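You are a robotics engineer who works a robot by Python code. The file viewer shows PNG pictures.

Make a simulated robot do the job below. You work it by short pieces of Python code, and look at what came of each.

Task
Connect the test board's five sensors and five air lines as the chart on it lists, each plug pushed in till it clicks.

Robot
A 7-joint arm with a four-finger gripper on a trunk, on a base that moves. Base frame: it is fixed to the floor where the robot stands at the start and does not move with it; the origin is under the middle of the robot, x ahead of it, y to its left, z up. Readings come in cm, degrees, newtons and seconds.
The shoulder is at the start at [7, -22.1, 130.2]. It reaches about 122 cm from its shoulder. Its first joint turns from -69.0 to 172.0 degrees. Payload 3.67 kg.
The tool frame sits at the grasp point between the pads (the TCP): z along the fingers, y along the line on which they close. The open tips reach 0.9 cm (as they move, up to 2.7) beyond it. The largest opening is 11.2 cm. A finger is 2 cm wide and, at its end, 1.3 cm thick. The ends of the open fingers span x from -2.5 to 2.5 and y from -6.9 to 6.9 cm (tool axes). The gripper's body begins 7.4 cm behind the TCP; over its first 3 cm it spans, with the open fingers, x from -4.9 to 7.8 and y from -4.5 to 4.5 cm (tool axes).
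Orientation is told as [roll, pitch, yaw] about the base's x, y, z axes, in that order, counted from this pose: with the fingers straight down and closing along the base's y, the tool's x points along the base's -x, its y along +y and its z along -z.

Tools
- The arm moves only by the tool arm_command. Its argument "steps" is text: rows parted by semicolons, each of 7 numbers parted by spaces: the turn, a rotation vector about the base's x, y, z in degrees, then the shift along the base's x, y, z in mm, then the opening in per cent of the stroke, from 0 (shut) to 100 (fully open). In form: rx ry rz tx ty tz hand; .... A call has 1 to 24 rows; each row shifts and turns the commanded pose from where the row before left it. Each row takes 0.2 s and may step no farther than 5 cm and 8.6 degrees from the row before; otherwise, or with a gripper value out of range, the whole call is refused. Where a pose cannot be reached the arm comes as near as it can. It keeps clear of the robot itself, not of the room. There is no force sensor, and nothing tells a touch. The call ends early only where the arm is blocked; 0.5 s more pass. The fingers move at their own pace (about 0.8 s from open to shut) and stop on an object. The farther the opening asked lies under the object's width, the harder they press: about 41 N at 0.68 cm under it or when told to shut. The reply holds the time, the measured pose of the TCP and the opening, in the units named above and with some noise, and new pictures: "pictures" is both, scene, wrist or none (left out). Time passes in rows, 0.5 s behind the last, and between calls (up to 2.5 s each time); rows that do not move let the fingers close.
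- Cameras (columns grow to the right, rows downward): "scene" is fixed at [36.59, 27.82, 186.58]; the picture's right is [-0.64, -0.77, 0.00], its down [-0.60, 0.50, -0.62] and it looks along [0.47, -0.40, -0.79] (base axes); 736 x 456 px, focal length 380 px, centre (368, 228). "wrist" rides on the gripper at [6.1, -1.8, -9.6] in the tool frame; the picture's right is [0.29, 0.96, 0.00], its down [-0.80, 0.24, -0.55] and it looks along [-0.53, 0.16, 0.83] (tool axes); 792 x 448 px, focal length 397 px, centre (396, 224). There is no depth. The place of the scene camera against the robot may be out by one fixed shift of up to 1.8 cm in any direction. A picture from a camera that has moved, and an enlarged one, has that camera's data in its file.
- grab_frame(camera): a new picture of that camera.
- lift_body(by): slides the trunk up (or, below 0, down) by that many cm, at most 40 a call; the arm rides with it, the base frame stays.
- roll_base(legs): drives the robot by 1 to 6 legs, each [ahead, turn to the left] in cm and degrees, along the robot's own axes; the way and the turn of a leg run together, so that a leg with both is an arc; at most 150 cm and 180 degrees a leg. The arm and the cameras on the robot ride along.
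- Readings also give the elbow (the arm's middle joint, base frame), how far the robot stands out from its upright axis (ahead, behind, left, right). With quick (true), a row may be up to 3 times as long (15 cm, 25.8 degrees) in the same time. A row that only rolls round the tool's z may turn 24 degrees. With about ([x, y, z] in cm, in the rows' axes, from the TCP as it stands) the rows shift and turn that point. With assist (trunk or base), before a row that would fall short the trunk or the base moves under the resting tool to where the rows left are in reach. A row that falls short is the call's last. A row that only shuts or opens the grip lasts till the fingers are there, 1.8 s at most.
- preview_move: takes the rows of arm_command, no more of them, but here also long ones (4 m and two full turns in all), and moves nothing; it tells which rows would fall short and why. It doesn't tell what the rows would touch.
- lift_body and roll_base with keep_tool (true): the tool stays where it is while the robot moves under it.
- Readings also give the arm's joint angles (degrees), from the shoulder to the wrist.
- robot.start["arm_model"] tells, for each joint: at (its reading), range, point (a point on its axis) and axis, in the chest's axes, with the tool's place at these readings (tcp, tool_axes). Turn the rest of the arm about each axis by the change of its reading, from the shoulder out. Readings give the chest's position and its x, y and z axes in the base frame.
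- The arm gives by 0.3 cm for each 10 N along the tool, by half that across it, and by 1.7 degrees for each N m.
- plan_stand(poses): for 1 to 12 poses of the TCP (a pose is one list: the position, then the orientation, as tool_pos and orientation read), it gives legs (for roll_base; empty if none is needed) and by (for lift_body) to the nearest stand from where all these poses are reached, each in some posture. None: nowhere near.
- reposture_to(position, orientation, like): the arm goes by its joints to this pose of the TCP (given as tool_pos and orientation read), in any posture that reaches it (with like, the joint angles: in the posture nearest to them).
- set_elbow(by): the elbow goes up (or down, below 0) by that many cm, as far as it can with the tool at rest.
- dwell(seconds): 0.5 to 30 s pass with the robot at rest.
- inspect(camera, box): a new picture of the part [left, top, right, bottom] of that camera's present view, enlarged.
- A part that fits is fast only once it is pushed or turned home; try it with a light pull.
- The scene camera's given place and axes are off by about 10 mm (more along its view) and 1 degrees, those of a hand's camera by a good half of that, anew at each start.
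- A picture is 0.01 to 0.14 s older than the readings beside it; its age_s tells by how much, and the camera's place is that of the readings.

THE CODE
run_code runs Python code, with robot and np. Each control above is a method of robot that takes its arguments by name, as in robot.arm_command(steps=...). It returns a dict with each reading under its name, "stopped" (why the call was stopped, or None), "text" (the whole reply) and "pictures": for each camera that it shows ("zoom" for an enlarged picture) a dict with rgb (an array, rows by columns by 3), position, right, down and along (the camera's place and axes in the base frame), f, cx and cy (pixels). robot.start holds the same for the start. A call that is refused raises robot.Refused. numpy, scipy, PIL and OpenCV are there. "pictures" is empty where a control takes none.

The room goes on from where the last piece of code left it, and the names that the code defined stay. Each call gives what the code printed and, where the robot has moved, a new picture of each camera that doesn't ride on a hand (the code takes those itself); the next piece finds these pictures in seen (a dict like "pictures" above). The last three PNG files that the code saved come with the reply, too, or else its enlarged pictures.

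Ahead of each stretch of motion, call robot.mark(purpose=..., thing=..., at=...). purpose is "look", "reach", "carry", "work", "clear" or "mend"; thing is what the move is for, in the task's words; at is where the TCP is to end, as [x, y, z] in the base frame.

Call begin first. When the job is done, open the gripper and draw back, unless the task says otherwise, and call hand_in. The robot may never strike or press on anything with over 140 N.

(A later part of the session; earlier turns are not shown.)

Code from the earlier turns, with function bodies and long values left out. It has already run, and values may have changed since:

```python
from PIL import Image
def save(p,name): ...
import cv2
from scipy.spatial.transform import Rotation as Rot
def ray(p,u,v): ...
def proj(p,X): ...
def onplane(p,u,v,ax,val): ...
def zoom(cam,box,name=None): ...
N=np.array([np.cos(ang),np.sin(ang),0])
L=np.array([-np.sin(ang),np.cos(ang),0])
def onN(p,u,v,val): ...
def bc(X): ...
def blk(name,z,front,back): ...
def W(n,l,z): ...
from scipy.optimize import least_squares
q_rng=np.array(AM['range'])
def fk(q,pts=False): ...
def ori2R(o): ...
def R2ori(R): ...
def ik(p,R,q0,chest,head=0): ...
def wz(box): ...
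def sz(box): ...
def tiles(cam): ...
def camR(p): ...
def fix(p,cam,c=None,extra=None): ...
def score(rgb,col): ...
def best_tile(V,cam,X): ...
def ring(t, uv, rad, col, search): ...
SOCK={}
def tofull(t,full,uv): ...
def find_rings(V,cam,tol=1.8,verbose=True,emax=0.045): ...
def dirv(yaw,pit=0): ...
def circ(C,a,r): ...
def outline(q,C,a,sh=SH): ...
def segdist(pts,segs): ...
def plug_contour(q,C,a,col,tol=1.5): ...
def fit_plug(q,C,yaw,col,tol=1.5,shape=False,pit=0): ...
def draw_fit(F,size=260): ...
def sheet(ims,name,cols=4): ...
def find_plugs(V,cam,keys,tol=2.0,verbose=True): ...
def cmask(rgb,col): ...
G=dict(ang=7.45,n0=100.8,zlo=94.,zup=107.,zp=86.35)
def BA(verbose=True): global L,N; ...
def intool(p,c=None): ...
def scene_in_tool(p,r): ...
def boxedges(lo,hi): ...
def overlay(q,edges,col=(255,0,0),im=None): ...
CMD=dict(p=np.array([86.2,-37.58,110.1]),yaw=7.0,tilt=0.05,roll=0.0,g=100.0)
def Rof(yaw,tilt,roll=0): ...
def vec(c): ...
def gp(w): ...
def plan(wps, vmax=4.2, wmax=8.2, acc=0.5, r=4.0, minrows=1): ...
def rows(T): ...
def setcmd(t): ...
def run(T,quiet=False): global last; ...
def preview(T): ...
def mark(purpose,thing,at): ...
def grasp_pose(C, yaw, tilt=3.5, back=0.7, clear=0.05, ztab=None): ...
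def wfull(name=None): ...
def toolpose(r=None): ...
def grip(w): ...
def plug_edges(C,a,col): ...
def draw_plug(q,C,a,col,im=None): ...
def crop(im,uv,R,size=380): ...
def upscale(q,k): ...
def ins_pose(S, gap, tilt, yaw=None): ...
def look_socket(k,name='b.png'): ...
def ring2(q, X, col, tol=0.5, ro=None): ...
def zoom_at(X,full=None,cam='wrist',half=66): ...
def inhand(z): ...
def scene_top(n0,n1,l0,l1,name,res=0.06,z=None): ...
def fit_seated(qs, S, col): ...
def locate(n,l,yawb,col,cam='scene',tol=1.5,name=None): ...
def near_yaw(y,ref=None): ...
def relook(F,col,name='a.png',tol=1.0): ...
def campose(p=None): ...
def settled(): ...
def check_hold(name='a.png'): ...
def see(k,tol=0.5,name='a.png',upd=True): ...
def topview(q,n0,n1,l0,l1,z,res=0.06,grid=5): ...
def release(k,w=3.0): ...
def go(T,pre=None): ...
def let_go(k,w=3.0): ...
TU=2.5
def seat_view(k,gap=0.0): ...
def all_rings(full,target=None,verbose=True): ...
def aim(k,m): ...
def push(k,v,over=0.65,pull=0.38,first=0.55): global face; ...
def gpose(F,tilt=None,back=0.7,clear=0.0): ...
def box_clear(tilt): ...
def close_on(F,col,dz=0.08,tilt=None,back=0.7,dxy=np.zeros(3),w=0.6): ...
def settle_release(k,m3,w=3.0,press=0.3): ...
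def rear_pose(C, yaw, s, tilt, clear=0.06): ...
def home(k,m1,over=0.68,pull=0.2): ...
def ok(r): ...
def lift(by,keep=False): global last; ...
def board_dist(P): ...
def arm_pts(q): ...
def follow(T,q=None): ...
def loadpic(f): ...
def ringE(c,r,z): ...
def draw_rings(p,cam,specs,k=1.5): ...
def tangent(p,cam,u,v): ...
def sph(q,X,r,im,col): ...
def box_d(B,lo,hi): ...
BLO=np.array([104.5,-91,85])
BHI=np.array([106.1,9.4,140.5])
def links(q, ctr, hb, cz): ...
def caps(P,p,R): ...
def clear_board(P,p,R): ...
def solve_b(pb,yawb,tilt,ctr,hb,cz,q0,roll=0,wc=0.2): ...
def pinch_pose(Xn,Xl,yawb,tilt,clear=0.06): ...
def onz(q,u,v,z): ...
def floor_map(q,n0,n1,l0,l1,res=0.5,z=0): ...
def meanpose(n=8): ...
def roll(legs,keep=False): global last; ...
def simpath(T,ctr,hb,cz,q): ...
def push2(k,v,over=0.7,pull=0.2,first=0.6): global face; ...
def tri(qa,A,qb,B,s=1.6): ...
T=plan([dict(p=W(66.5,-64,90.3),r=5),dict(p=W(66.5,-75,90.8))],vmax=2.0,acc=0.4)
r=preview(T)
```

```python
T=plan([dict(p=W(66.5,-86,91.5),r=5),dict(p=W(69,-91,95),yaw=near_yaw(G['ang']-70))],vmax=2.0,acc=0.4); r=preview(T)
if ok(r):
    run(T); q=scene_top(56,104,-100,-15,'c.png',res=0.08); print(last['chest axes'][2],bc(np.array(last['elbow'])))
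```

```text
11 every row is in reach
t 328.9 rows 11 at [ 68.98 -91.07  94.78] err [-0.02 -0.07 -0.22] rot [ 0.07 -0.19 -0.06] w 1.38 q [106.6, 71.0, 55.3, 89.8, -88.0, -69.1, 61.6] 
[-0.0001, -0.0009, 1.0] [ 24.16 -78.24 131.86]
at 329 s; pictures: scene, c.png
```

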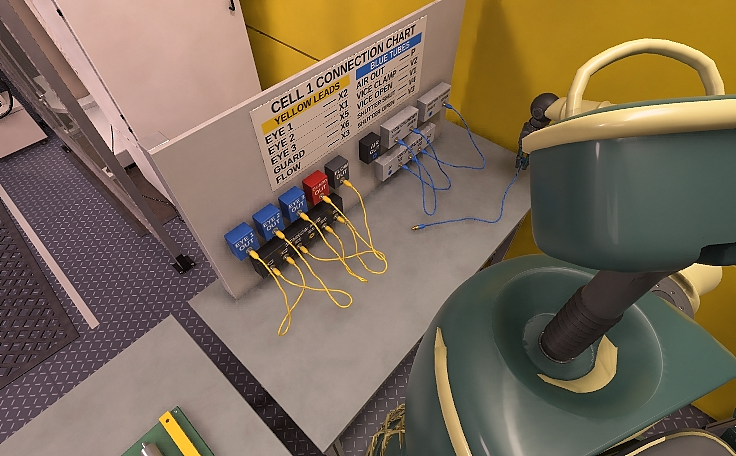

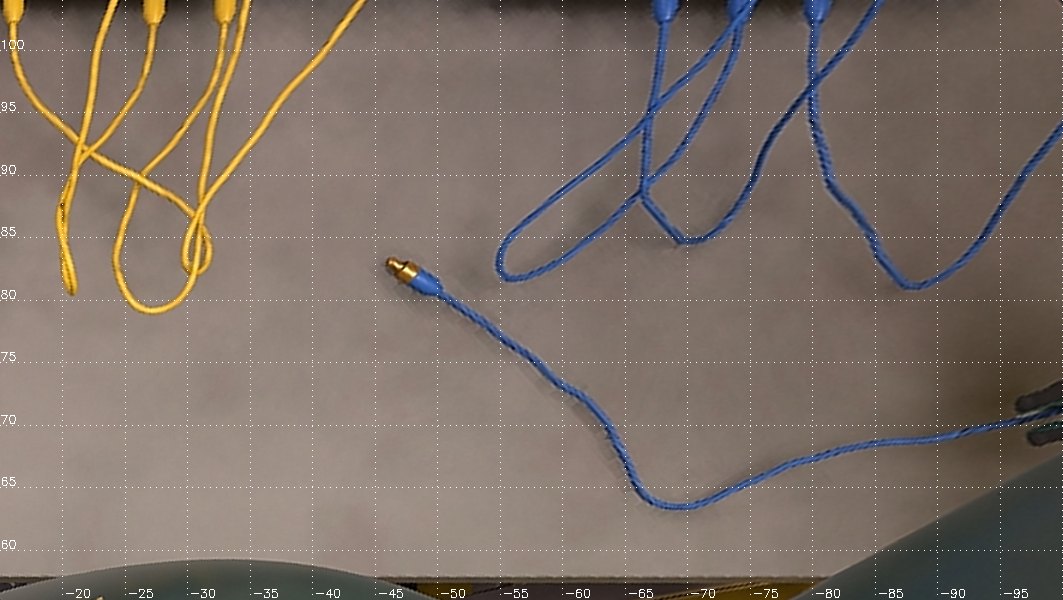

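```python
k='V4'; tl=5.0
pre=ins_pose(SOCK[k],0.6,tl)+[0,0,0.22]+N*0.15+L*0.1
mark('carry','plug of the fourth air tube to V4',pre)
T=plan([dict(p=W(75,-88,105.5),yaw=near_yaw(G['ang']-50),r=6),dict(p=W(83,-78.5,106),yaw=near_yaw(G['ang']-15),r=5),dict(p=pre-N*3,yaw=near_yaw(G['ang']),tilt=tl,r=2.5),dict(p=pre)],vmax=2.6,acc=0.35); r=preview(T)
if ok(r):
    run(T); m=see(k); v=aim(k,m); q=scene_top(56,104,-104,-20,'b.png',res=0.08)
```

```text
18 every row is in reach
t 332.8 rows 18 at [ 94.52 -77.63  95.44] err [-0.15  0.08 -0.3 ] rot [-0.   -0.2  -0.17] w 1.38 q [98.4, 45.8, 62.8, 75.8, -78.8, -66.1, 0.9] 
V4 tip->hole [0.57, -0.08, 0.07] r 0.951 frac 0.4 slip 0.0 gap if in 1.84 side -0.07 ring off [0.01 0.03] lag [-0.07 -0.01 -0.29]
['V1 r0.953 f0.71', 'V2 r0.932 f0.18 (no)', 'V4 r0.952 f0.49']
aim [ 0.58 -0.07  0.06] d [-0.06 -0.02  0.02 -0.01  0.01  0.04] cal [ 0.35  0.18  0.64  0.92 -0.1  -0.26] {'ang': 7.88, 'n0': 100.93, 'zlo': 93.44, 'zup': 106.43, 'zp': 85.7}
at 333 s; pictures: scene, a.png, b.png
```

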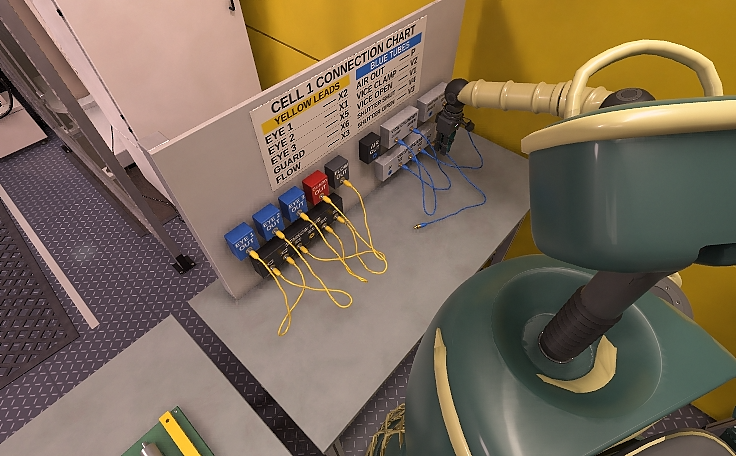

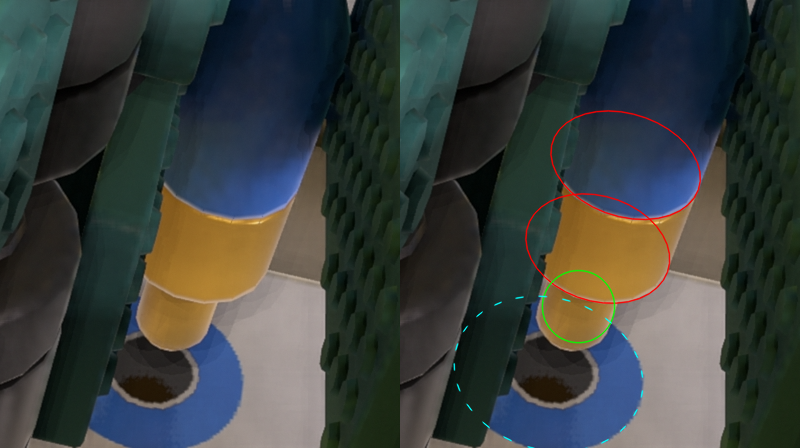

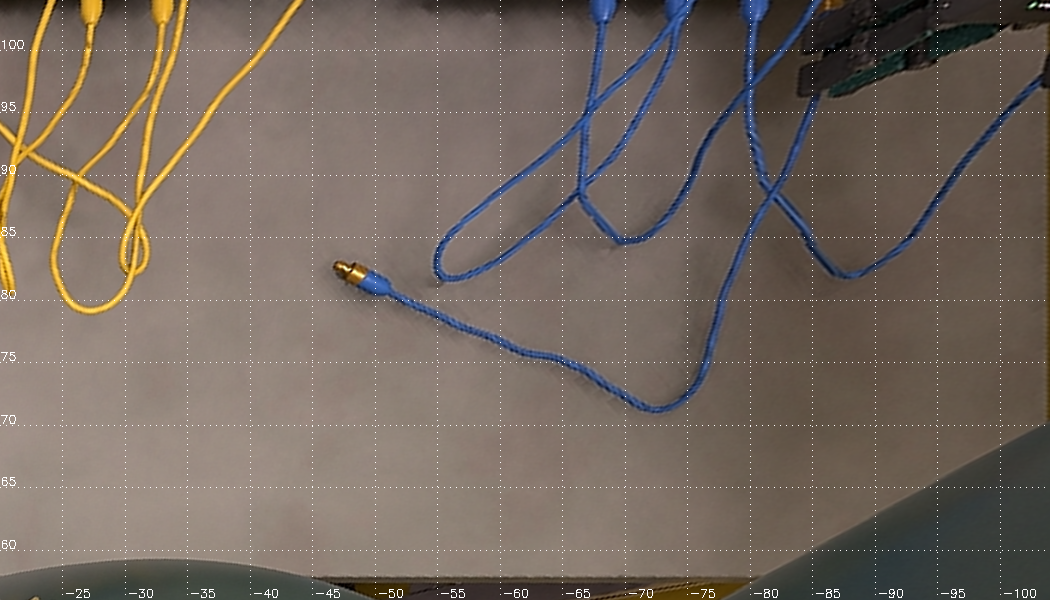

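```python
m=push(k,(v+m['v'])/2+L*0.03+[0,0,-0.01],over=0.7,pull=0.2,first=0.6)
```

```text
t 334.0 rows 4 at [ 95.66 -77.8   95.56] err [-0.18 -0.04 -0.23] rot [-0.    0.1   0.13] w 1.38 q [98.2, 44.4, 62.9, 73.8, -77.9, -66.5, 0.1] 
V4 tip->hole [-0.52, -0.02, -0.06] r 0.957 frac 0.41 slip -0.01 gap if in 0.63 side -0.02 ring off [0.11 0.09] lag [-0.21  0.07 -0.1 ]
t 335.3 rows 5 at [ 96.43 -77.87  95.59] err [-0.71 -0.1  -0.2 ] rot [0.1  0.7  0.14] w 1.38 q [97.9, 43.0, 62.8, 71.8, -77.0, -67.1, -0.8] 
V4 tip->hole [-1.22, -0.01, -0.03] r 0.966 frac 0.41 slip -0.01 gap if in -0.02 side -0.01 ring off [-0.   -0.11] lag [-0.85 -0.06 -0.21]
t 336.2 rows 3 at [ 96.36 -77.83  95.54] err [ 0.11 -0.06 -0.25] rot [-0.1  -0.1  -0.08] w 1.38 q [98.3, 43.7, 62.5, 72.9, -77.5, -66.2, 0.0] 
V4 tip->hole [-1.17, -0.01, -0.05] r 0.967 frac 0.41 slip -0.01 gap if in -0.01 side -0.01 ring off [ 0.02 -0.04] lag [-0.05 -0.02 -0.16]
HOLDS 0.015
at 336 s; pictures: scene, a.png
```

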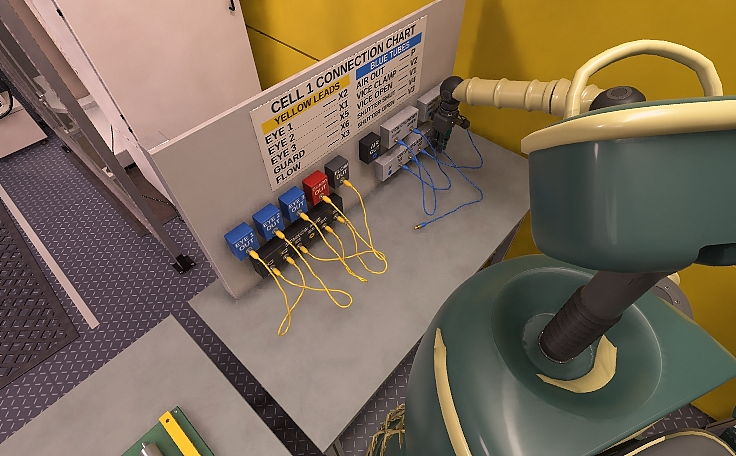

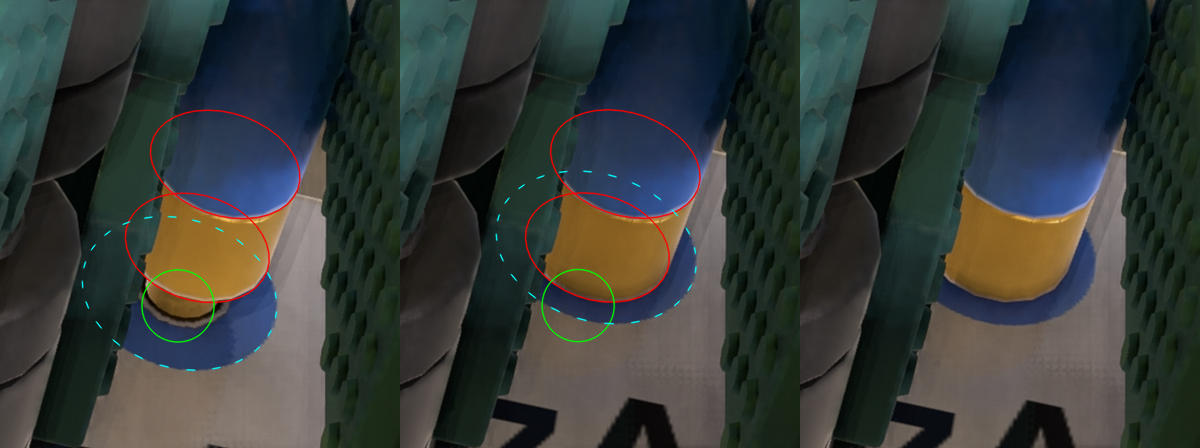

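```python
F2f=locate(81.8,-49,64,'b',name='b.png'); q=scene_top(74,92,-64,-44,'a.png',res=0.025,z=G['zp']-0.3)
im=np.array(Image.open('a.png')); g=gpose(F2f,TU,0.6); a=dirv(F2f['yaw']); b=dirv(F2f['yaw']+90)
for s in(-1,1):
    P=np.array([bc(g+a*x+b*s*y) for x,y in((2.5,1.1),(-2.6,1.1),(-2.6,2.4),(2.5,2.4))]); cv2.polylines(im,[np.stack([(-44-P[:,1])/0.025,(92-P[:,0])/0.025],1).astype(np.int32)],True,(255,0,0),1)
Image.fromarray(im).save('a.png')
```

```text
scene C [ 81.66 -48.78] dir 68.6 R 0.656 err 0.008
at 336 s; pictures: b.png, a.png
```

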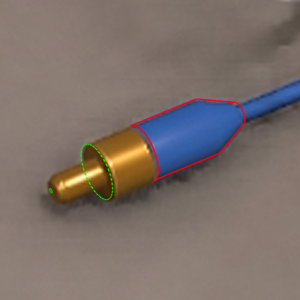

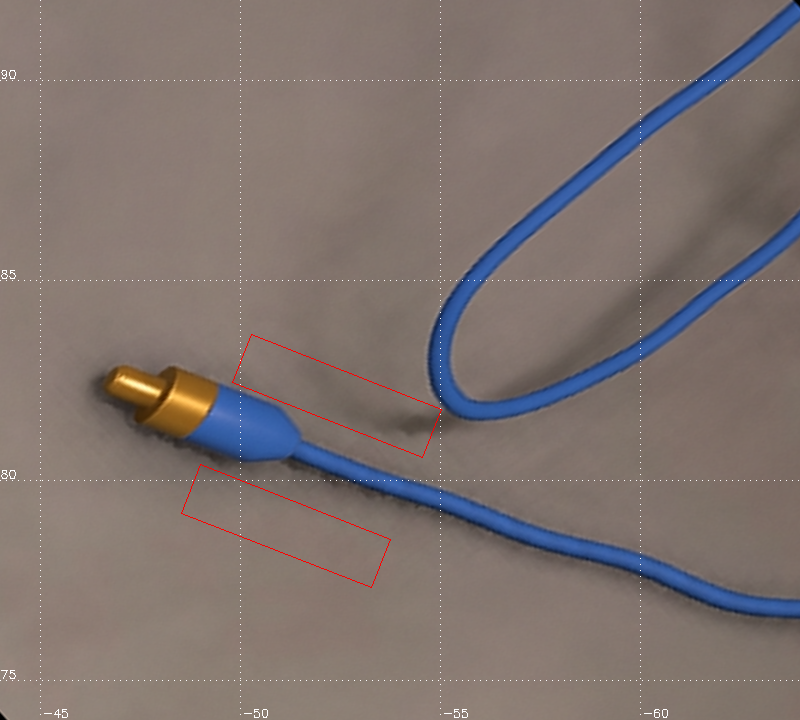

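```python
let_go('V4')
df=dirv(F2f['yaw']); g0=gpose(F2f,TU,0.6); hov=g0+df*4.0+[0,0,3.0]; p0=CMD['p'].copy()
mark('reach','free plug of the V4 tube',g0)
T=plan([dict(p=p0+[0,0,3.6]-N*1.2,r=1.5),dict(p=W(84,-76.5,108.5),r=5),dict(p=W(78,-58,106),yaw=near_yaw(G['ang']+40),r=7),dict(p=hov+[0,0,5]-N*1.5,yaw=near_yaw(F2f['yaw']),tilt=TU,r=3),dict(p=hov)]); T[:,6]=CMD['g']; T[8:,6]=gp(2.4); r=preview(T)
if ok(r):
    run(T); e=settled(); F2g=relook(F2f,'b'); save(sz([380,160,490,260]),'b.png')
```

```text
t 336.7 rows 1 at [ 96.19 -77.71  95.44] err [-0.07  0.06 -0.35] rot [-0.   -0.1  -0.07] w 2.93 q [97.9, 43.9, 63.2, 73.1, -77.9, -66.5, 0.1] 
16 every row is in reach
t 340.4 rows 16 at [ 81.86 -48.    90.47] err [-0.09  0.02 -0.19] rot [ 0.32 -0.02  0.26] w 2.35 q [97.4, 46.7, 60.9, 114.1, -93.7, -64.0, -28.2] 
settled err [-0.06  0.04 -0.33] rot [0.18 0.04 0.36]
wrist C [ 81.7  -48.73] moved [0.05 0.05] dir 69.2 R 0.691 err 0.007
at 340 s; pictures: scene, a.png, b.png
```

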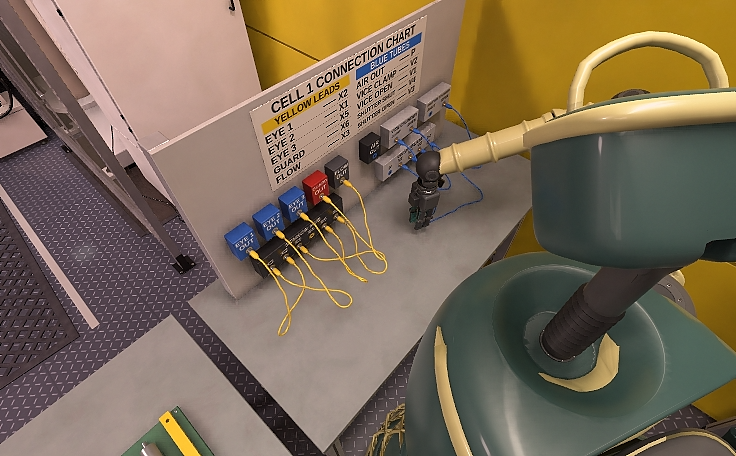

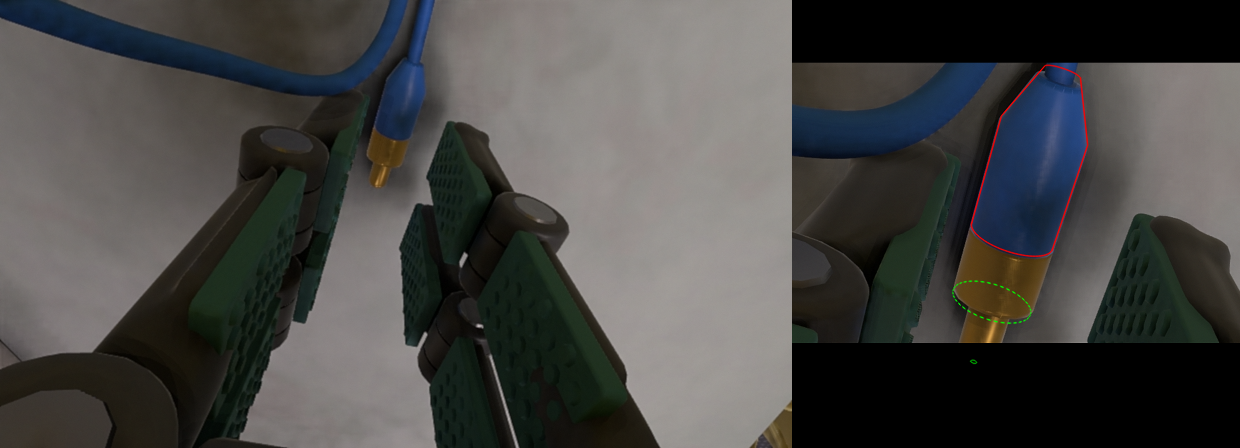

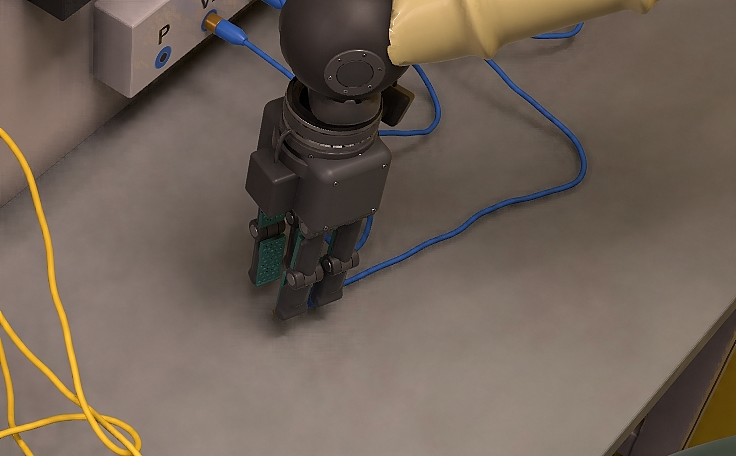

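```python
F=dict(C=F2g['C']-np.r_[e[:2],0]*0.7,yaw=F2g['yaw']); df=dirv(F['yaw']); g0=gpose(F,TU,0.6)+[0,0,0.25]
T=plan([dict(p=g0+df*3.9,yaw=near_yaw(F['yaw']),r=0.8),dict(p=g0)],vmax=1.2,acc=0.5); run(T)
e=settled(); F2h=relook(F,'b',tol=0.7)
```

```text
t 342.4 rows 8 at [ 80.57 -51.52  87.82] err [-0.05  0.22 -0.09] rot [0.13 0.06 0.19] w 2.35 q [96.6, 49.4, 59.1, 112.5, -94.6, -62.2, -32.6] 
settled err [-0.15  0.09 -0.12] rot [0.35 0.   0.21]
wrist C [ 81.53 -48.73] moved [-0.21  0.03] dir 69.9 R 0.685 err 0.011
at 342 s; pictures: scene, a.png
```

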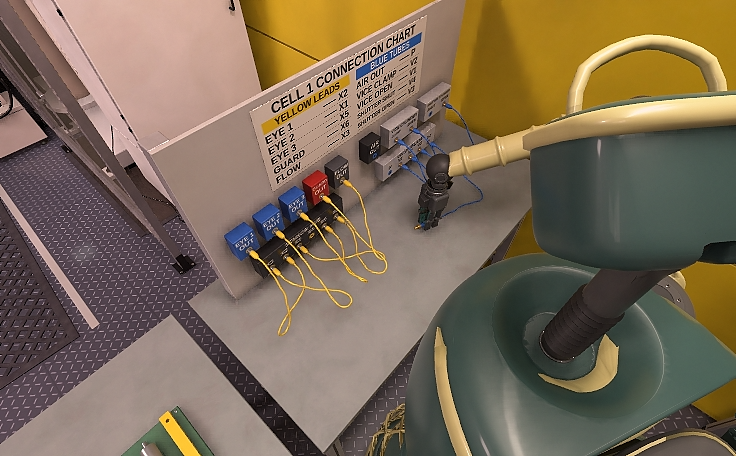

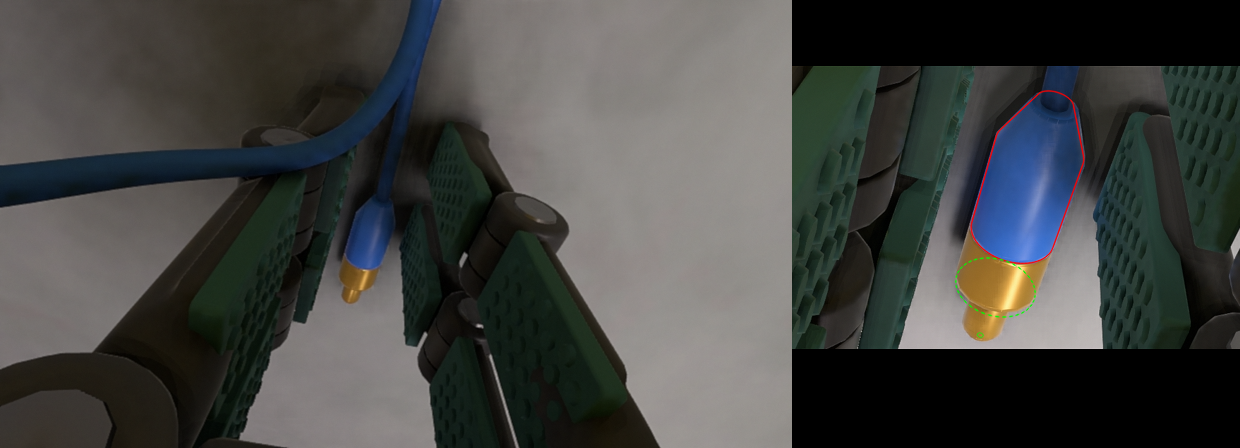

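```python
F=dict(C=F2h['C']-np.r_[e[:2],0]*0.7,yaw=F2h['yaw'])
close_on(F,'b',dz=0.17,tilt=TU,back=0.6); check_hold('b.png')
if 1.3<last['grip_width']<1.5:
    k='SHUT'; tl=TU+0.5
    pre=ins_pose(SOCK[k],0.6,tl)+[0,0,0.24]+N*0.15+L*0.1
    mark('carry','plug of the V4 tube to SHUTTER SHUT',pre)
    T=plan([dict(p=W(74.5,-51,90.5),r=4),dict(p=W(73.5,-58,104),yaw=near_yaw(G['ang']+50),r=8),dict(p=W(80,-76,111),yaw=near_yaw(G['ang']+10),r=8),dict(p=pre-N*3,yaw=near_yaw(G['ang']),tilt=tl,r=2),dict(p=pre)],vmax=3.0,acc=0.35); r=preview(T)
    if ok(r):
        run(T); m=see(k); v=aim(k,m); save(m['full'],'c.png')
```

```text
t 343.3 rows 2 at [ 80.4  -51.79  87.89] err [-0.14  0.01  0.06] rot [ 0.09 -0.03 -0.21] w 1.41 q [96.6, 49.5, 58.9, 112.6, -94.8, -62.1, -33.1] 
in-hand z measured 2.32 if tips on table 2.26
in hand [-3.25  0.    2.29] shift 0.16
21 every row is in reach
t 347.9 rows 21 at [ 94.7  -76.57 108.47] err [-0.12 -0.03 -0.29] rot [ 0.   -0.1   0.12] w 1.41 q [106.4, 45.8, 64.6, 77.1, -75.8, -76.6, 1.5] 
SHUT tip->hole [0.64, 0.03, -0.01] r 0.959 frac 0.42 slip -0.0 gap if in 1.82 side 0.03 ring off [-0.04  0.04] lag [-0.23 -0.19 -0.19]
['P r0.961 f0.98', 'V1 r0.963 f0.67 (no)', 'V2 r1.503 f0.17 (no)', 'CLAMP r0.964 f0.71', 'OPEN r0.943 f0.17 (no)', 'SHUT r0.961 f0.53', 'SOPEN r0.969 f0.71']
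aim [ 0.65  0.03 -0.02] d [ 0.02  0.05 -0.03  0.07  0.02  0.02] cal [ 0.35  0.19  0.64  0.94 -0.09 -0.25] {'ang': 7.87, 'n0': 100.94, 'zlo': 93.44, 'zup': 106.43, 'zp': 85.69}
at 348 s; pictures: scene, b.png, a.png, c.png
```

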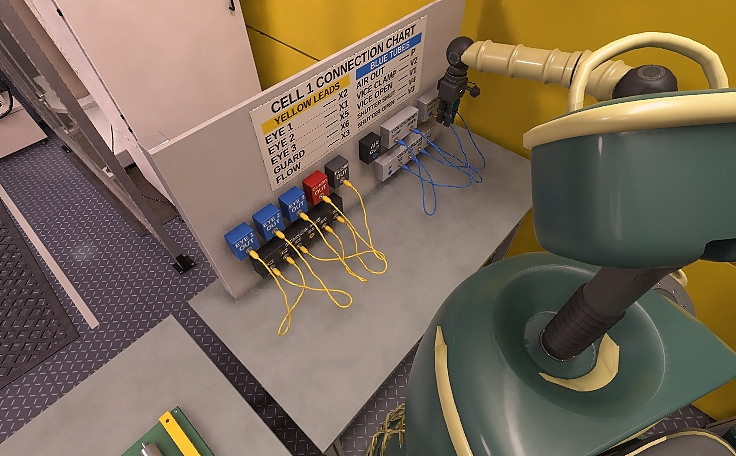

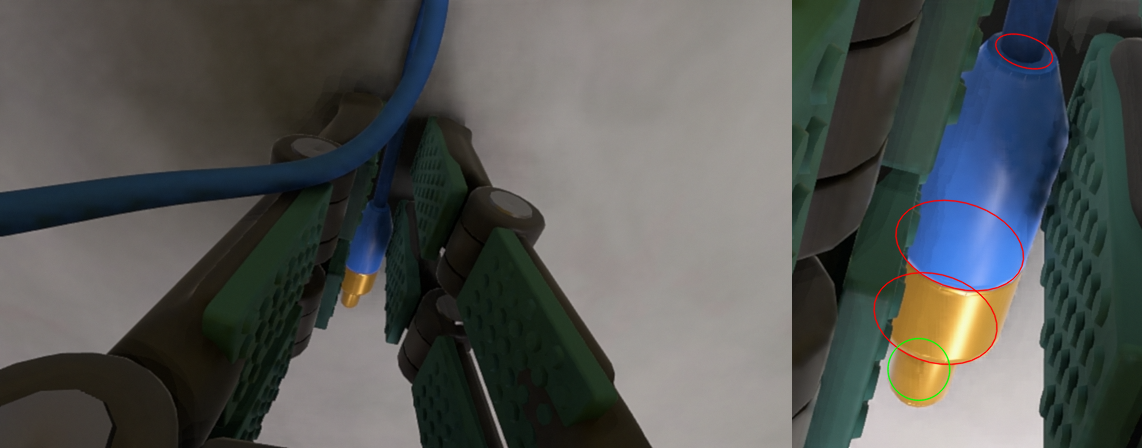

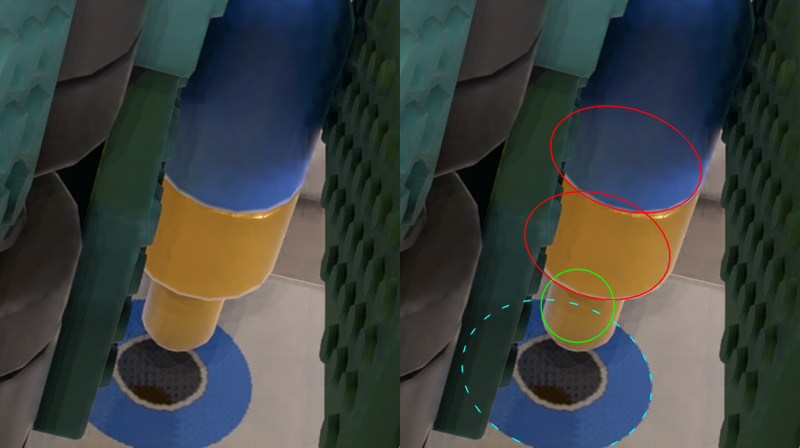

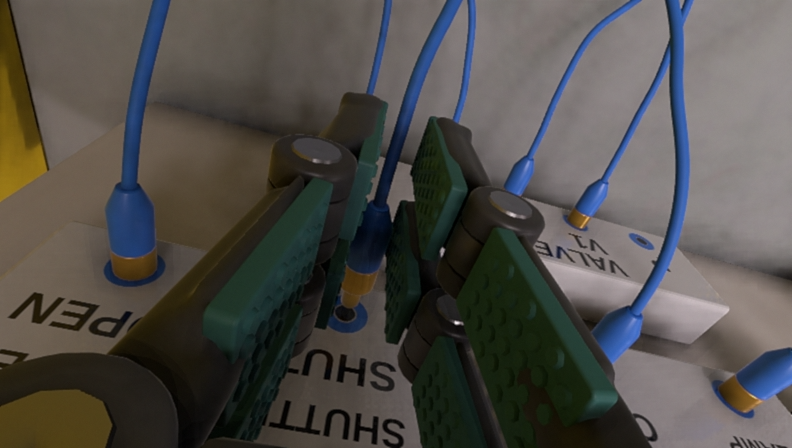

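```python
m=push(k,(v+m['v'])/2-L*0.05+[0,0,0.01],over=0.7,pull=0.2,first=0.6)
```

```text
t 349.4 rows 4 at [ 95.82 -76.68 108.52] err [-0.26 -0.15 -0.24] rot [ 0.   -0.1   0.02] w 1.41 q [106.1, 44.4, 64.5, 75.2, -75.2, -76.6, 0.9] 
SHUT tip->hole [-0.47, 0.03, -0.07] r 0.969 frac 0.43 slip -0.01 gap if in 0.66 side 0.02 ring off [ 0.13 -0.13] lag [-0.44  0.01 -0.17]
t 350.6 rows 5 at [ 96.64 -76.6  108.58] err [-0.74 -0.07 -0.18] rot [0.2  0.7  0.13] w 1.39 q [105.7, 42.9, 64.4, 73.0, -74.3, -77.3, 0.0] 
SHUT tip->hole [-1.25, -0.0, 0.04] r 0.955 frac 0.42 slip -0.01 gap if in -0.0 side 0.0 ring off [0. 0.] lag [-0.82 -0.08 -0.21]
t 351.6 rows 3 at [ 96.45 -76.53 108.5 ] err [-0.05  0.01 -0.26] rot [-0.1  -0.3   0.12] w 1.39 q [105.6, 44.0, 65.3, 74.4, -75.5, -76.8, 0.8] 
SHUT tip->hole [-1.24, -0.01, 0.05] r 0.958 frac 0.42 slip -0.02 gap if in 0.01 side -0.0 ring off [-0.08  0.1 ] lag [ 0.01 -0.15 -0.16]
HOLDS 0.016
at 352 s; pictures: scene, a.png
```

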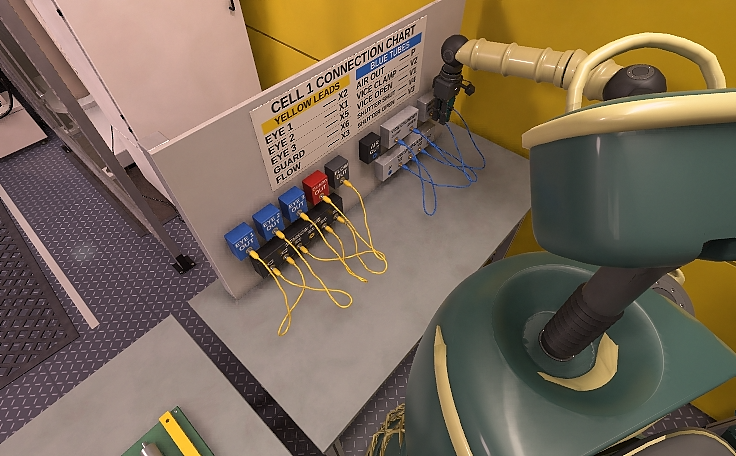

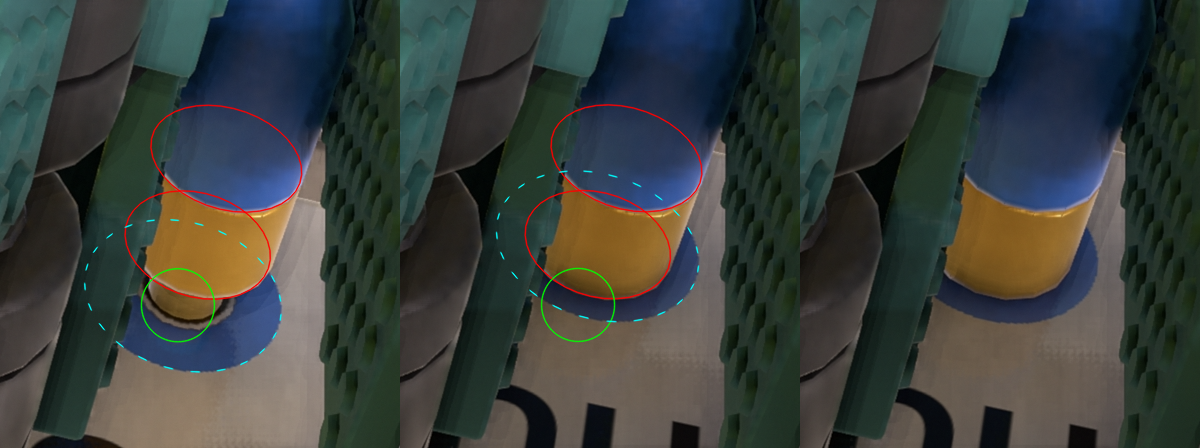

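```python
BOXES=[(BLO,BHI),(np.array([104.5,5,85]),np.array([110.5,9.4,140.5])),(np.array([104.5,-91,85]),np.array([110.5,-86.6,140.5]))]
def clear_all(P,p,R): return np.array([min(box_d(X,lo,hi).min() for lo,hi in BOXES)-r for X,r in caps(P,p,R)])
def swivel(P):
    u=P[5]-P[1]; u/=np.linalg.norm(u); e=P[3]-P[1]; e-=u*(e@u); up=np.array([0,0,1.])-u*u[2]; up/=np.linalg.norm(up); rt=np.cross(u,up)
    return np.degrees(np.arctan2(e@rt,e@up))
def solve_s(pb,yawb,tilt,ctr,hb,cz,q0,sw,roll=0):
    Rt=Rof(yawb,tilt,roll)
    def f(q):
        P,p,R=links(q,ctr,hb,cz)
        return np.r_[(p-pb),Rot.from_matrix(R@Rt.T).as_rotvec()*57,0.05*(swivel(P)-sw)]
    s=least_squares(f,np.clip(q0,q_rng[:,0]+.6,q_rng[:,1]-.6),bounds=(q_rng[:,0]+.5,q_rng[:,1]-.5)); P,p,R=links(s.x,ctr,hb,cz)
    return s.x,np.linalg.norm(s.fun[:6]),clear_all(P,p,R),P
pb=np.array([112.9,-39.9,87.8])
for ctr,hb in (((160,42),-90),((160,25),-90),((160,10),-90),((160,25),-60),((160,25),-120),((158,-5),-120),((158,-20),-150)):
    for sw in (0,25,50):
        for q7 in (150,-150):
            q,e,c,P=solve_s(pb,91,4,np.array(ctr,float),hb,128,np.array([100,30,30,90,-60,-60,q7],float),sw)
            if e<0.05: print(ctr,hb,'sw',round(swivel(P)),'el',P[3].round(0),'clr',c.round(1),'q',q.round(0))
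```

```text
(160, 42) -90 sw 0 el [123. -11. 146.] clr [20.5 11.3 11.6  7.7  2.6  2.6] q [116.  16.  -8.  78.  -2. -40. 162.]
(160, 42) -90 sw 30 el [109.  -6. 142.] clr [17.7 -1.7 -2.2 -2.3 -1.3  2.6] q [ 114.   35.   17.   78.  -44.  -48. -171.]
(160, 42) -90 sw 50 el [103.  -3. 136.] clr [16.7 -5.5 -4.2 -4.7 -4.2  2.6] q [ 107.   45.   38.   78.  -65.  -59. -162.]
(160, 25) -90 sw 0 el [120. -24. 154.] clr [16.9 14.  13.7  5.8  2.6  2.6] q [126.  19. -13. 105.  -4. -23. 160.]
(160, 25) -90 sw 25 el [106. -17. 151.] clr [12.4  3.   4.1 -4.5 -3.4  2.6] q [ 128.   38.    2.  105.  -53.  -33. -161.]
(160, 25) -90 sw 50 el [ 95.  -9. 141.] clr [ 9.  -5.5  3.   0.1 -4.2  2.6] q [ 122.   56.   23.  105.  -77.  -52. -149.]
(160, 10) -90 sw 0 el [117. -35. 157.] clr [19.4 13.3 14.   3.3  2.6  2.6] q [132.  23. -19. 123. -13.  -9. 163.]
(160, 10) -90 sw 5 el [113. -33. 157.] clr [18.1 11.1 12.2  0.9  1.7  2.6] q [ 134.   27.  -17.  123.  -41.  -11. -171.]
(160, 10) -90 sw 25 el [102. -25. 154.] clr [13.8  3.1  7.4 -4.6 -4.2  2.6] q [ 138.   43.   -9.  123.  -77.  -27. -143.]
(160, 10) -90 sw 50 el [ 91. -14. 143.] clr [ 9.3 -5.3  7.6  3.  -4.2  2.6] q [ 140.   64.    3.  123.  -90.  -49. -139.]
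(160, 25) -60 sw 0 el [121. -29. 156.] clr [22.7 15.6 15.1  5.7  2.6  2.6] q [148.  46. -49. 113.  -8. -17. 154.]
(160, 25) -60 sw 22 el [109. -21. 153.] clr [18.3  6.4  6.9 -2.9 -1.9  2.6] q [ 169.   57.  -53.  113.  -59.  -28. -163.]
(160, 25) -120 sw 0 el [122. -15. 149.] clr [18.1 12.  12.1  7.1  2.6  2.6] q [118. -10.   5.  87.  -2. -35. 162.]
(160, 25) -120 sw 25 el [110. -10. 146.] clr [15.   1.2  0.7 -2.1 -1.1  2.6] q [ 114.    6.   24.   87.  -41.  -42. -171.]
(160, 25) -120 sw 50 el [100.  -5. 138.] clr [13.2 -5.5 -1.3 -2.8 -4.2  2.6] q [ 105.   20.   45.   87.  -68.  -56. -157.]
(158, -5) -120 sw 0 el [115. -38. 158.] clr [18.1 12.1 13.6  2.3  2.6  2.6] q [129.  -1.   1. 128. -21.  -5. 171.]
(158, -5) -120 sw 2 el [114. -37. 158.] clr [17.7 11.3 13.   1.5  2.2  2.6] q [ 129.    0.    2.  128.  -38.   -5. -171.]
(158, -5) -120 sw 25 el [100. -28. 154.] clr [13.2  2.   8.4 -3.1 -4.2  2.6] q [ 126.   20.   14.  128.  -85.  -26. -133.]
(158, -5) -120 sw 50 el [ 89. -17. 143.] clr [ 8.7 -5.4 10.2  4.7 -4.2  2.6] q [ 116.   40.   32.  128.  -95.  -49. -133.]
(158, -20) -150 sw -1 el [116. -39. 158.] clr [22.1 13.2 13.8  2.2  2.6  2.6] q [131. -18.  15. 129. -29.  -4. 171.]
(158, -20) -150 sw 1 el [115. -38. 158.] clr [21.8 12.6 13.3  1.5  2.3  2.6] q [ 131.  -17.   15.  129.  -47.   -5. -171.]
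(158, -20) -150 sw 25 el [101. -26. 154.] clr [17.7  3.6  7.9 -4.  -4.2  2.6] q [ 124.    3.   26.  129.  -88.  -26. -139.]
(158, -20) -150 sw 50 el [ 92. -14. 143.] clr [14.  -5.5  6.8  2.5 -4.2  2.6] q [ 111.   21.   42.  129.  -96.  -49. -140.]
at 352 s; pictures: none, as the robot has not moved
```

```python
def base_now():
    x,y,h=last['robot x, y, heading']; return bc(np.array([x,y,0.]))[:2],h-G['ang']
def rob2b(a,s,z,ctr=None,hb=None):
    if ctr is None: ctr,hb=base_now()
    c,s_=np.cos(np.radians(hb)),np.sin(np.radians(hb)); return np.array([ctr[0]+a*c-s*s_,ctr[1]+a*s_+s*c,z])
let_go('SHUT'); p0=CMD['p'].copy(); tgt=W(88,-72,114.5)
mark('clear','plug in SHUTTER SHUT',tgt)
run(plan([dict(p=p0+[0,0,4.0]-N*1.0,r=1.5),dict(p=tgt)],vmax=3.5))
ctr,hb=base_now(); cz=last['chest position'][2]; qn=np.array(last['joint angles'])
for a,z_,tl_,sw in ((55,114,20,10),(58,114,20,10),(58,112,15,0),(60,116,20,15)):
    pb=rob2b(a,-20,z_); q,e,c,P=solve_s(pb,hb,tl_,ctr,hb,cz,np.array([140,10,10,120,-20,-50,0.]),sw)
    path=np.array([links(qn+(q-qn)*t,ctr,hb,cz)[1] for t in np.linspace(0,1,6)])
    print(a,z_,sw,q.round(0),round(e,2),'el',P[3].round(0),'path',path.round(0).tolist())
```

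```text
t 352.4 rows 1 at [ 96.4  -76.63 108.45] err [-0.09 -0.1  -0.31] rot [ 0.   -0.4   0.12] w 2.95 q [105.6, 44.0, 65.3, 74.5, -75.4, -76.8, 0.8] 
t 354.0 rows 6 at [ 87.85 -72.26 114.3 ] err [-0.15 -0.26 -0.2 ] rot [ 0.2  -0.2   0.23] w 2.95 q [113.9, 52.9, 64.7, 91.4, -76.3, -80.9, 8.7] 
55 114 10 [163.   8.   7. 140. -71. -11.  72.] 0.0 el [ 41. -41. 177.] path [[88.0, -72.0, 114.0], [92.0, -60.0, 115.0], [91.0, -50.0, 115.0], [86.0, -46.0, 113.0], [79.0, -44.0, 113.0], [71.0, -45.0, 114.0]]
58 114 10 [161.   8.   7. 137. -64. -12.  64.] 0.0 el [ 42. -41. 176.] path [[88.0, -72.0, 114.0], [92.0, -60.0, 115.0], [91.0, -51.0, 114.0], [87.0, -46.0, 113.0], [81.0, -45.0, 113.0], [74.0, -47.0, 114.0]]
58 112 0 [159.  -1.   2. 134.  -4. -10.   7.] 0.0 el [ 47. -35. 175.] path [[88.0, -72.0, 114.0], [91.0, -55.0, 114.0], [88.0, -43.0, 112.0], [84.0, -39.0, 110.0], [79.0, -40.0, 109.0], [74.0, -47.0, 112.0]]
60 116 15 [162.  12.  10. 134. -61. -18.  59.] 0.0 el [ 40. -44. 175.] path [[88.0, -72.0, 114.0], [91.0, -61.0, 115.0], [91.0, -52.0, 115.0], [87.0, -47.0, 115.0], [82.0, -46.0, 115.0], [76.0, -48.0, 116.0]]
at 354 s; pictures: scene
```

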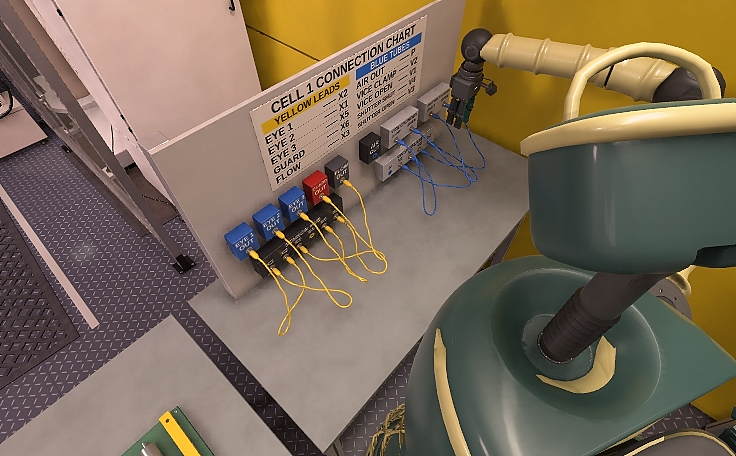

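```python
def repose(pb,yawb,tilt,q,roll=0):
    global last
    Pw=W(*pb); yaw=yawb+G['ang']; ori=[float(roll),float(-tilt),float((yaw+180)%360-180)]
    r=robot.reposture_to(position=[float(x) for x in Pw],orientation=ori,like=[float(x) for x in q]); last=r
    CMD.update(p=Pw,yaw=yaw,tilt=tilt,roll=roll)
    er=np.degrees(Rot.from_matrix(ori2R(r['orientation'])@Rof(yaw,tilt,roll).T).as_rotvec())
    print('t',r['clock'],'err',bc(np.array(r['tool_pos'])-Pw),'rot',er.round(1),'q',r['joint angles'],'elbow',bc(np.array(r['elbow'])),'out',r['stands out'],r['stopped'] or ''); return r
pb=rob2b(62,-20,116); q,e,c,P=solve_s(pb,hb,30,ctr,hb,cz,np.array([150,30,20,130,-80,-40,60.]),35)
path=[links(qn+(q-qn)*t,ctr,hb,cz) for t in np.linspace(0,1,6)]
print(q.round(0),e,P[3].round(0),[x[1].round(0).tolist() for x in path])
if e<0.05:
    robot.mark(purpose='reach',thing='fifth air tube behind the board',at=[round(float(x),1) for x in W(112.9,-39.9,87.8)])
    repose(pb,hb,30,q)
```

```text
[ 156.   30.   20.  136. -102.  -35.   92.] 1.5454613157985028e-13 [ 36. -58. 169.] [[88.0, -72.0, 114.0], [90.0, -65.0, 116.0], [90.0, -59.0, 117.0], [88.0, -55.0, 117.0], [84.0, -51.0, 117.0], [78.0, -48.0, 116.0]]
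t 357.5 err [0.03 0.01 0.07] rot [0.1 0.2 0. ] q [156.4, 28.9, 20.0, 136.1, -101.4, -33.8, 92.6] elbow [ 36.84 -57.66 169.16] out [65.3, 28.0, 30.0, 55.1]
at 358 s; pictures: scene
```

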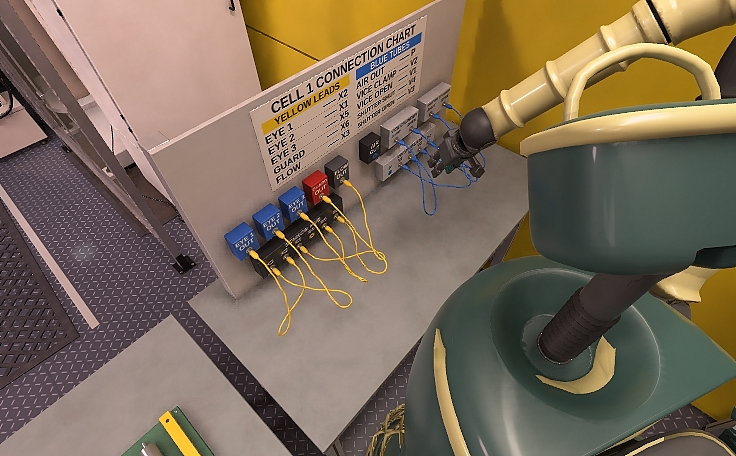

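```python
r=roll([[-18,115.8]])
fw=wfull(); Image.fromarray(cv2.resize(np.ascontiguousarray(fw['rgb'][::-1,::-1]),None,fx=1.4,fy=1.4,interpolation=cv2.INTER_CUBIC)).save('a.png')
Image.fromarray(floor_map(fix(fw,'wrist'),-99,251,-49,451,res=0.7)).save('b.png')
```

```text
t 362.7 base [ 17.79 -11.57] heading 87.3 tool moved [-37.63  97.74   0.04] turned [ -0.07  -0.12 113.53] sd [0. 0. 0.] q [156.4, 28.9, 20.0, 136.1, -101.6, -33.7, 92.5] elbow [ 65.22  15.03 168.6 ]
at 363 s; pictures: scene, a.png, b.png
```

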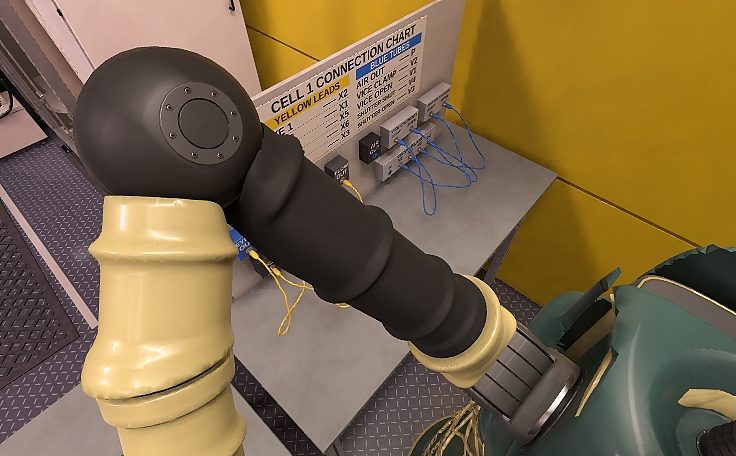

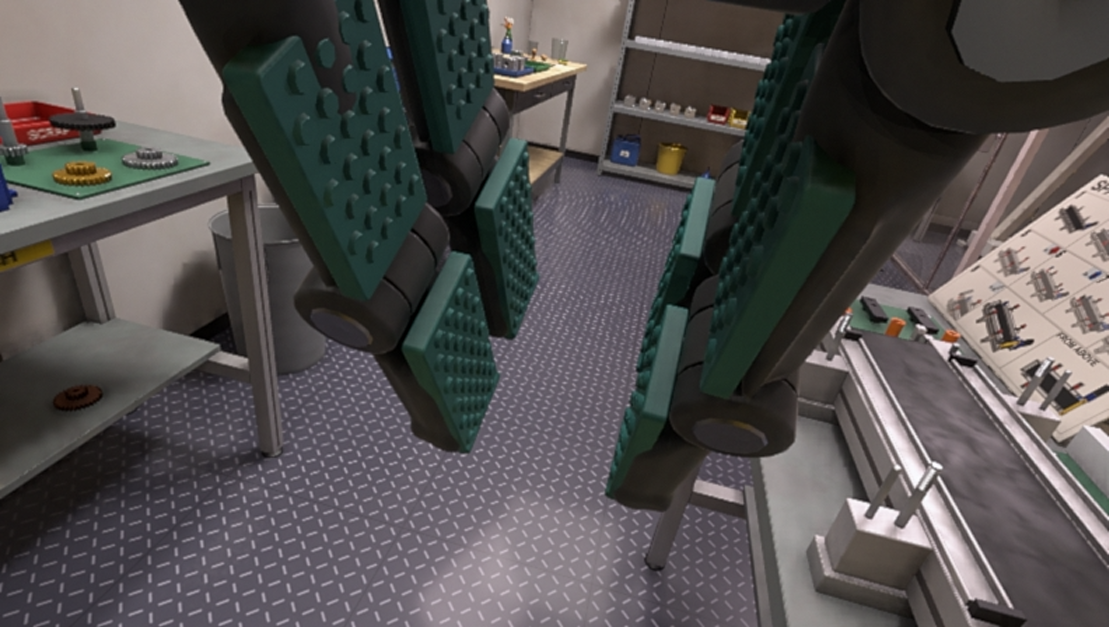

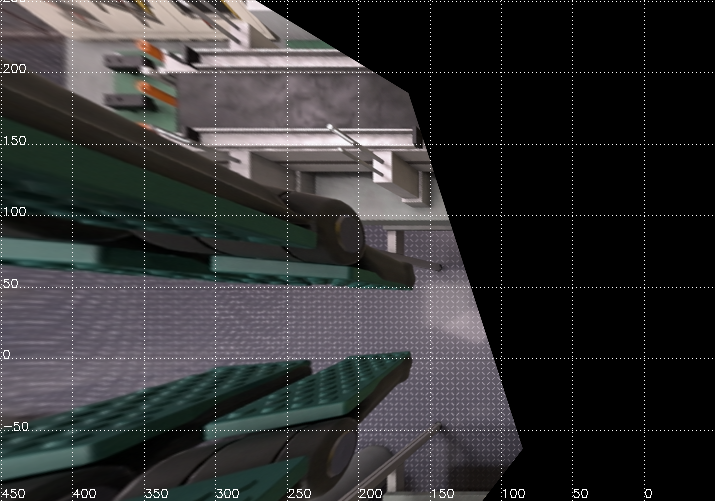

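```python
qf_=fix(fw,'wrist')
for u,v in ((925,295),(890,255),(600,175),(700,192),(556,182)): print(onz(qf_,792-u/1.4,448-v/1.4,0))
r=roll([[150,4.0]])
def look(n0=-99,n1=351,l0=-49,l1=451,res=0.7):
    global fw
    fw=wfull(); Image.fromarray(cv2.resize(np.ascontiguousarray(fw['rgb'][::-1,::-1]),None,fx=1.4,fy=1.4,interpolation=cv2.INTER_CUBIC)).save('a.png')
    Image.fromarray(floor_map(fix(fw,'wrist'),n0,n1,l0,l1,res=res)).save('b.png')
look(l0=101,l1=601)
```

```text
[223.9  405.62   0.  ]
[225.08 480.55   0.  ]
[ -8.43 542.14   0.  ]
[ 82.31 555.41   0.  ]
[-37.85 488.54   0.  ]
t 370.4 base [ 18.16 137.25] heading 92.0 tool moved [ -4.1  150.03   0.02] turned [-0.12 -0.01  4.44] sd [0. 0. 0.] q [156.4, 28.9, 20.0, 136.1, -101.6, -33.7, 92.5] elbow [ 63.44 167.32 168.93]
at 370 s; pictures: scene, a.png, b.png
```

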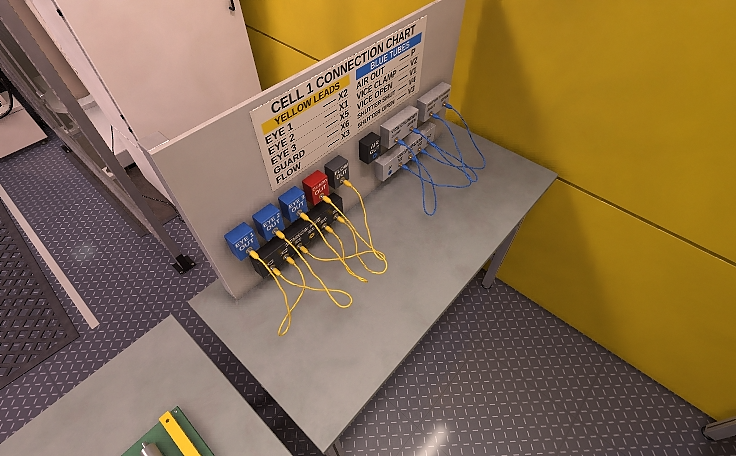

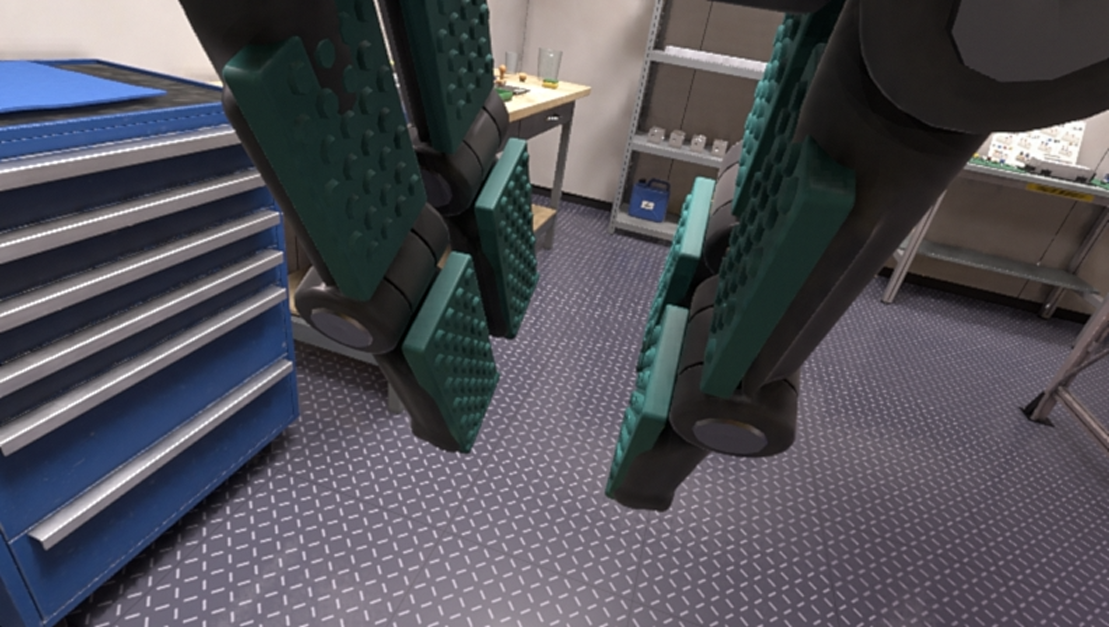

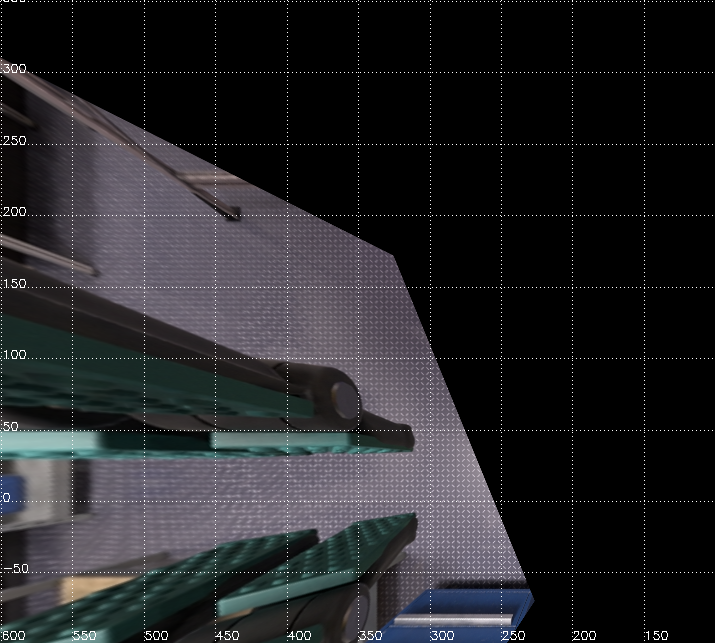

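```python
T=plan([dict(yaw=CMD['yaw']-65,tilt=12,p=CMD['p']+[0,0,-1])]); r=preview(T)
if ok(r):
    mark('look','floor round the side table',T[-1][:3]); run(T); look(n0=-49,n1=351,l0=-49,l1=401,res=0.6)
```

```text
11 every row is in reach
t 373.0 rows 11 at [ 36.15 199.52 115.03] err [ 0.12  0.14 -0.03] rot [-0.04 -0.13  0.11] w 2.95 q [150.8, 21.5, 23.3, 123.6, -59.0, -49.6, 121.7]
at 373 s; pictures: scene, a.png, b.png
```

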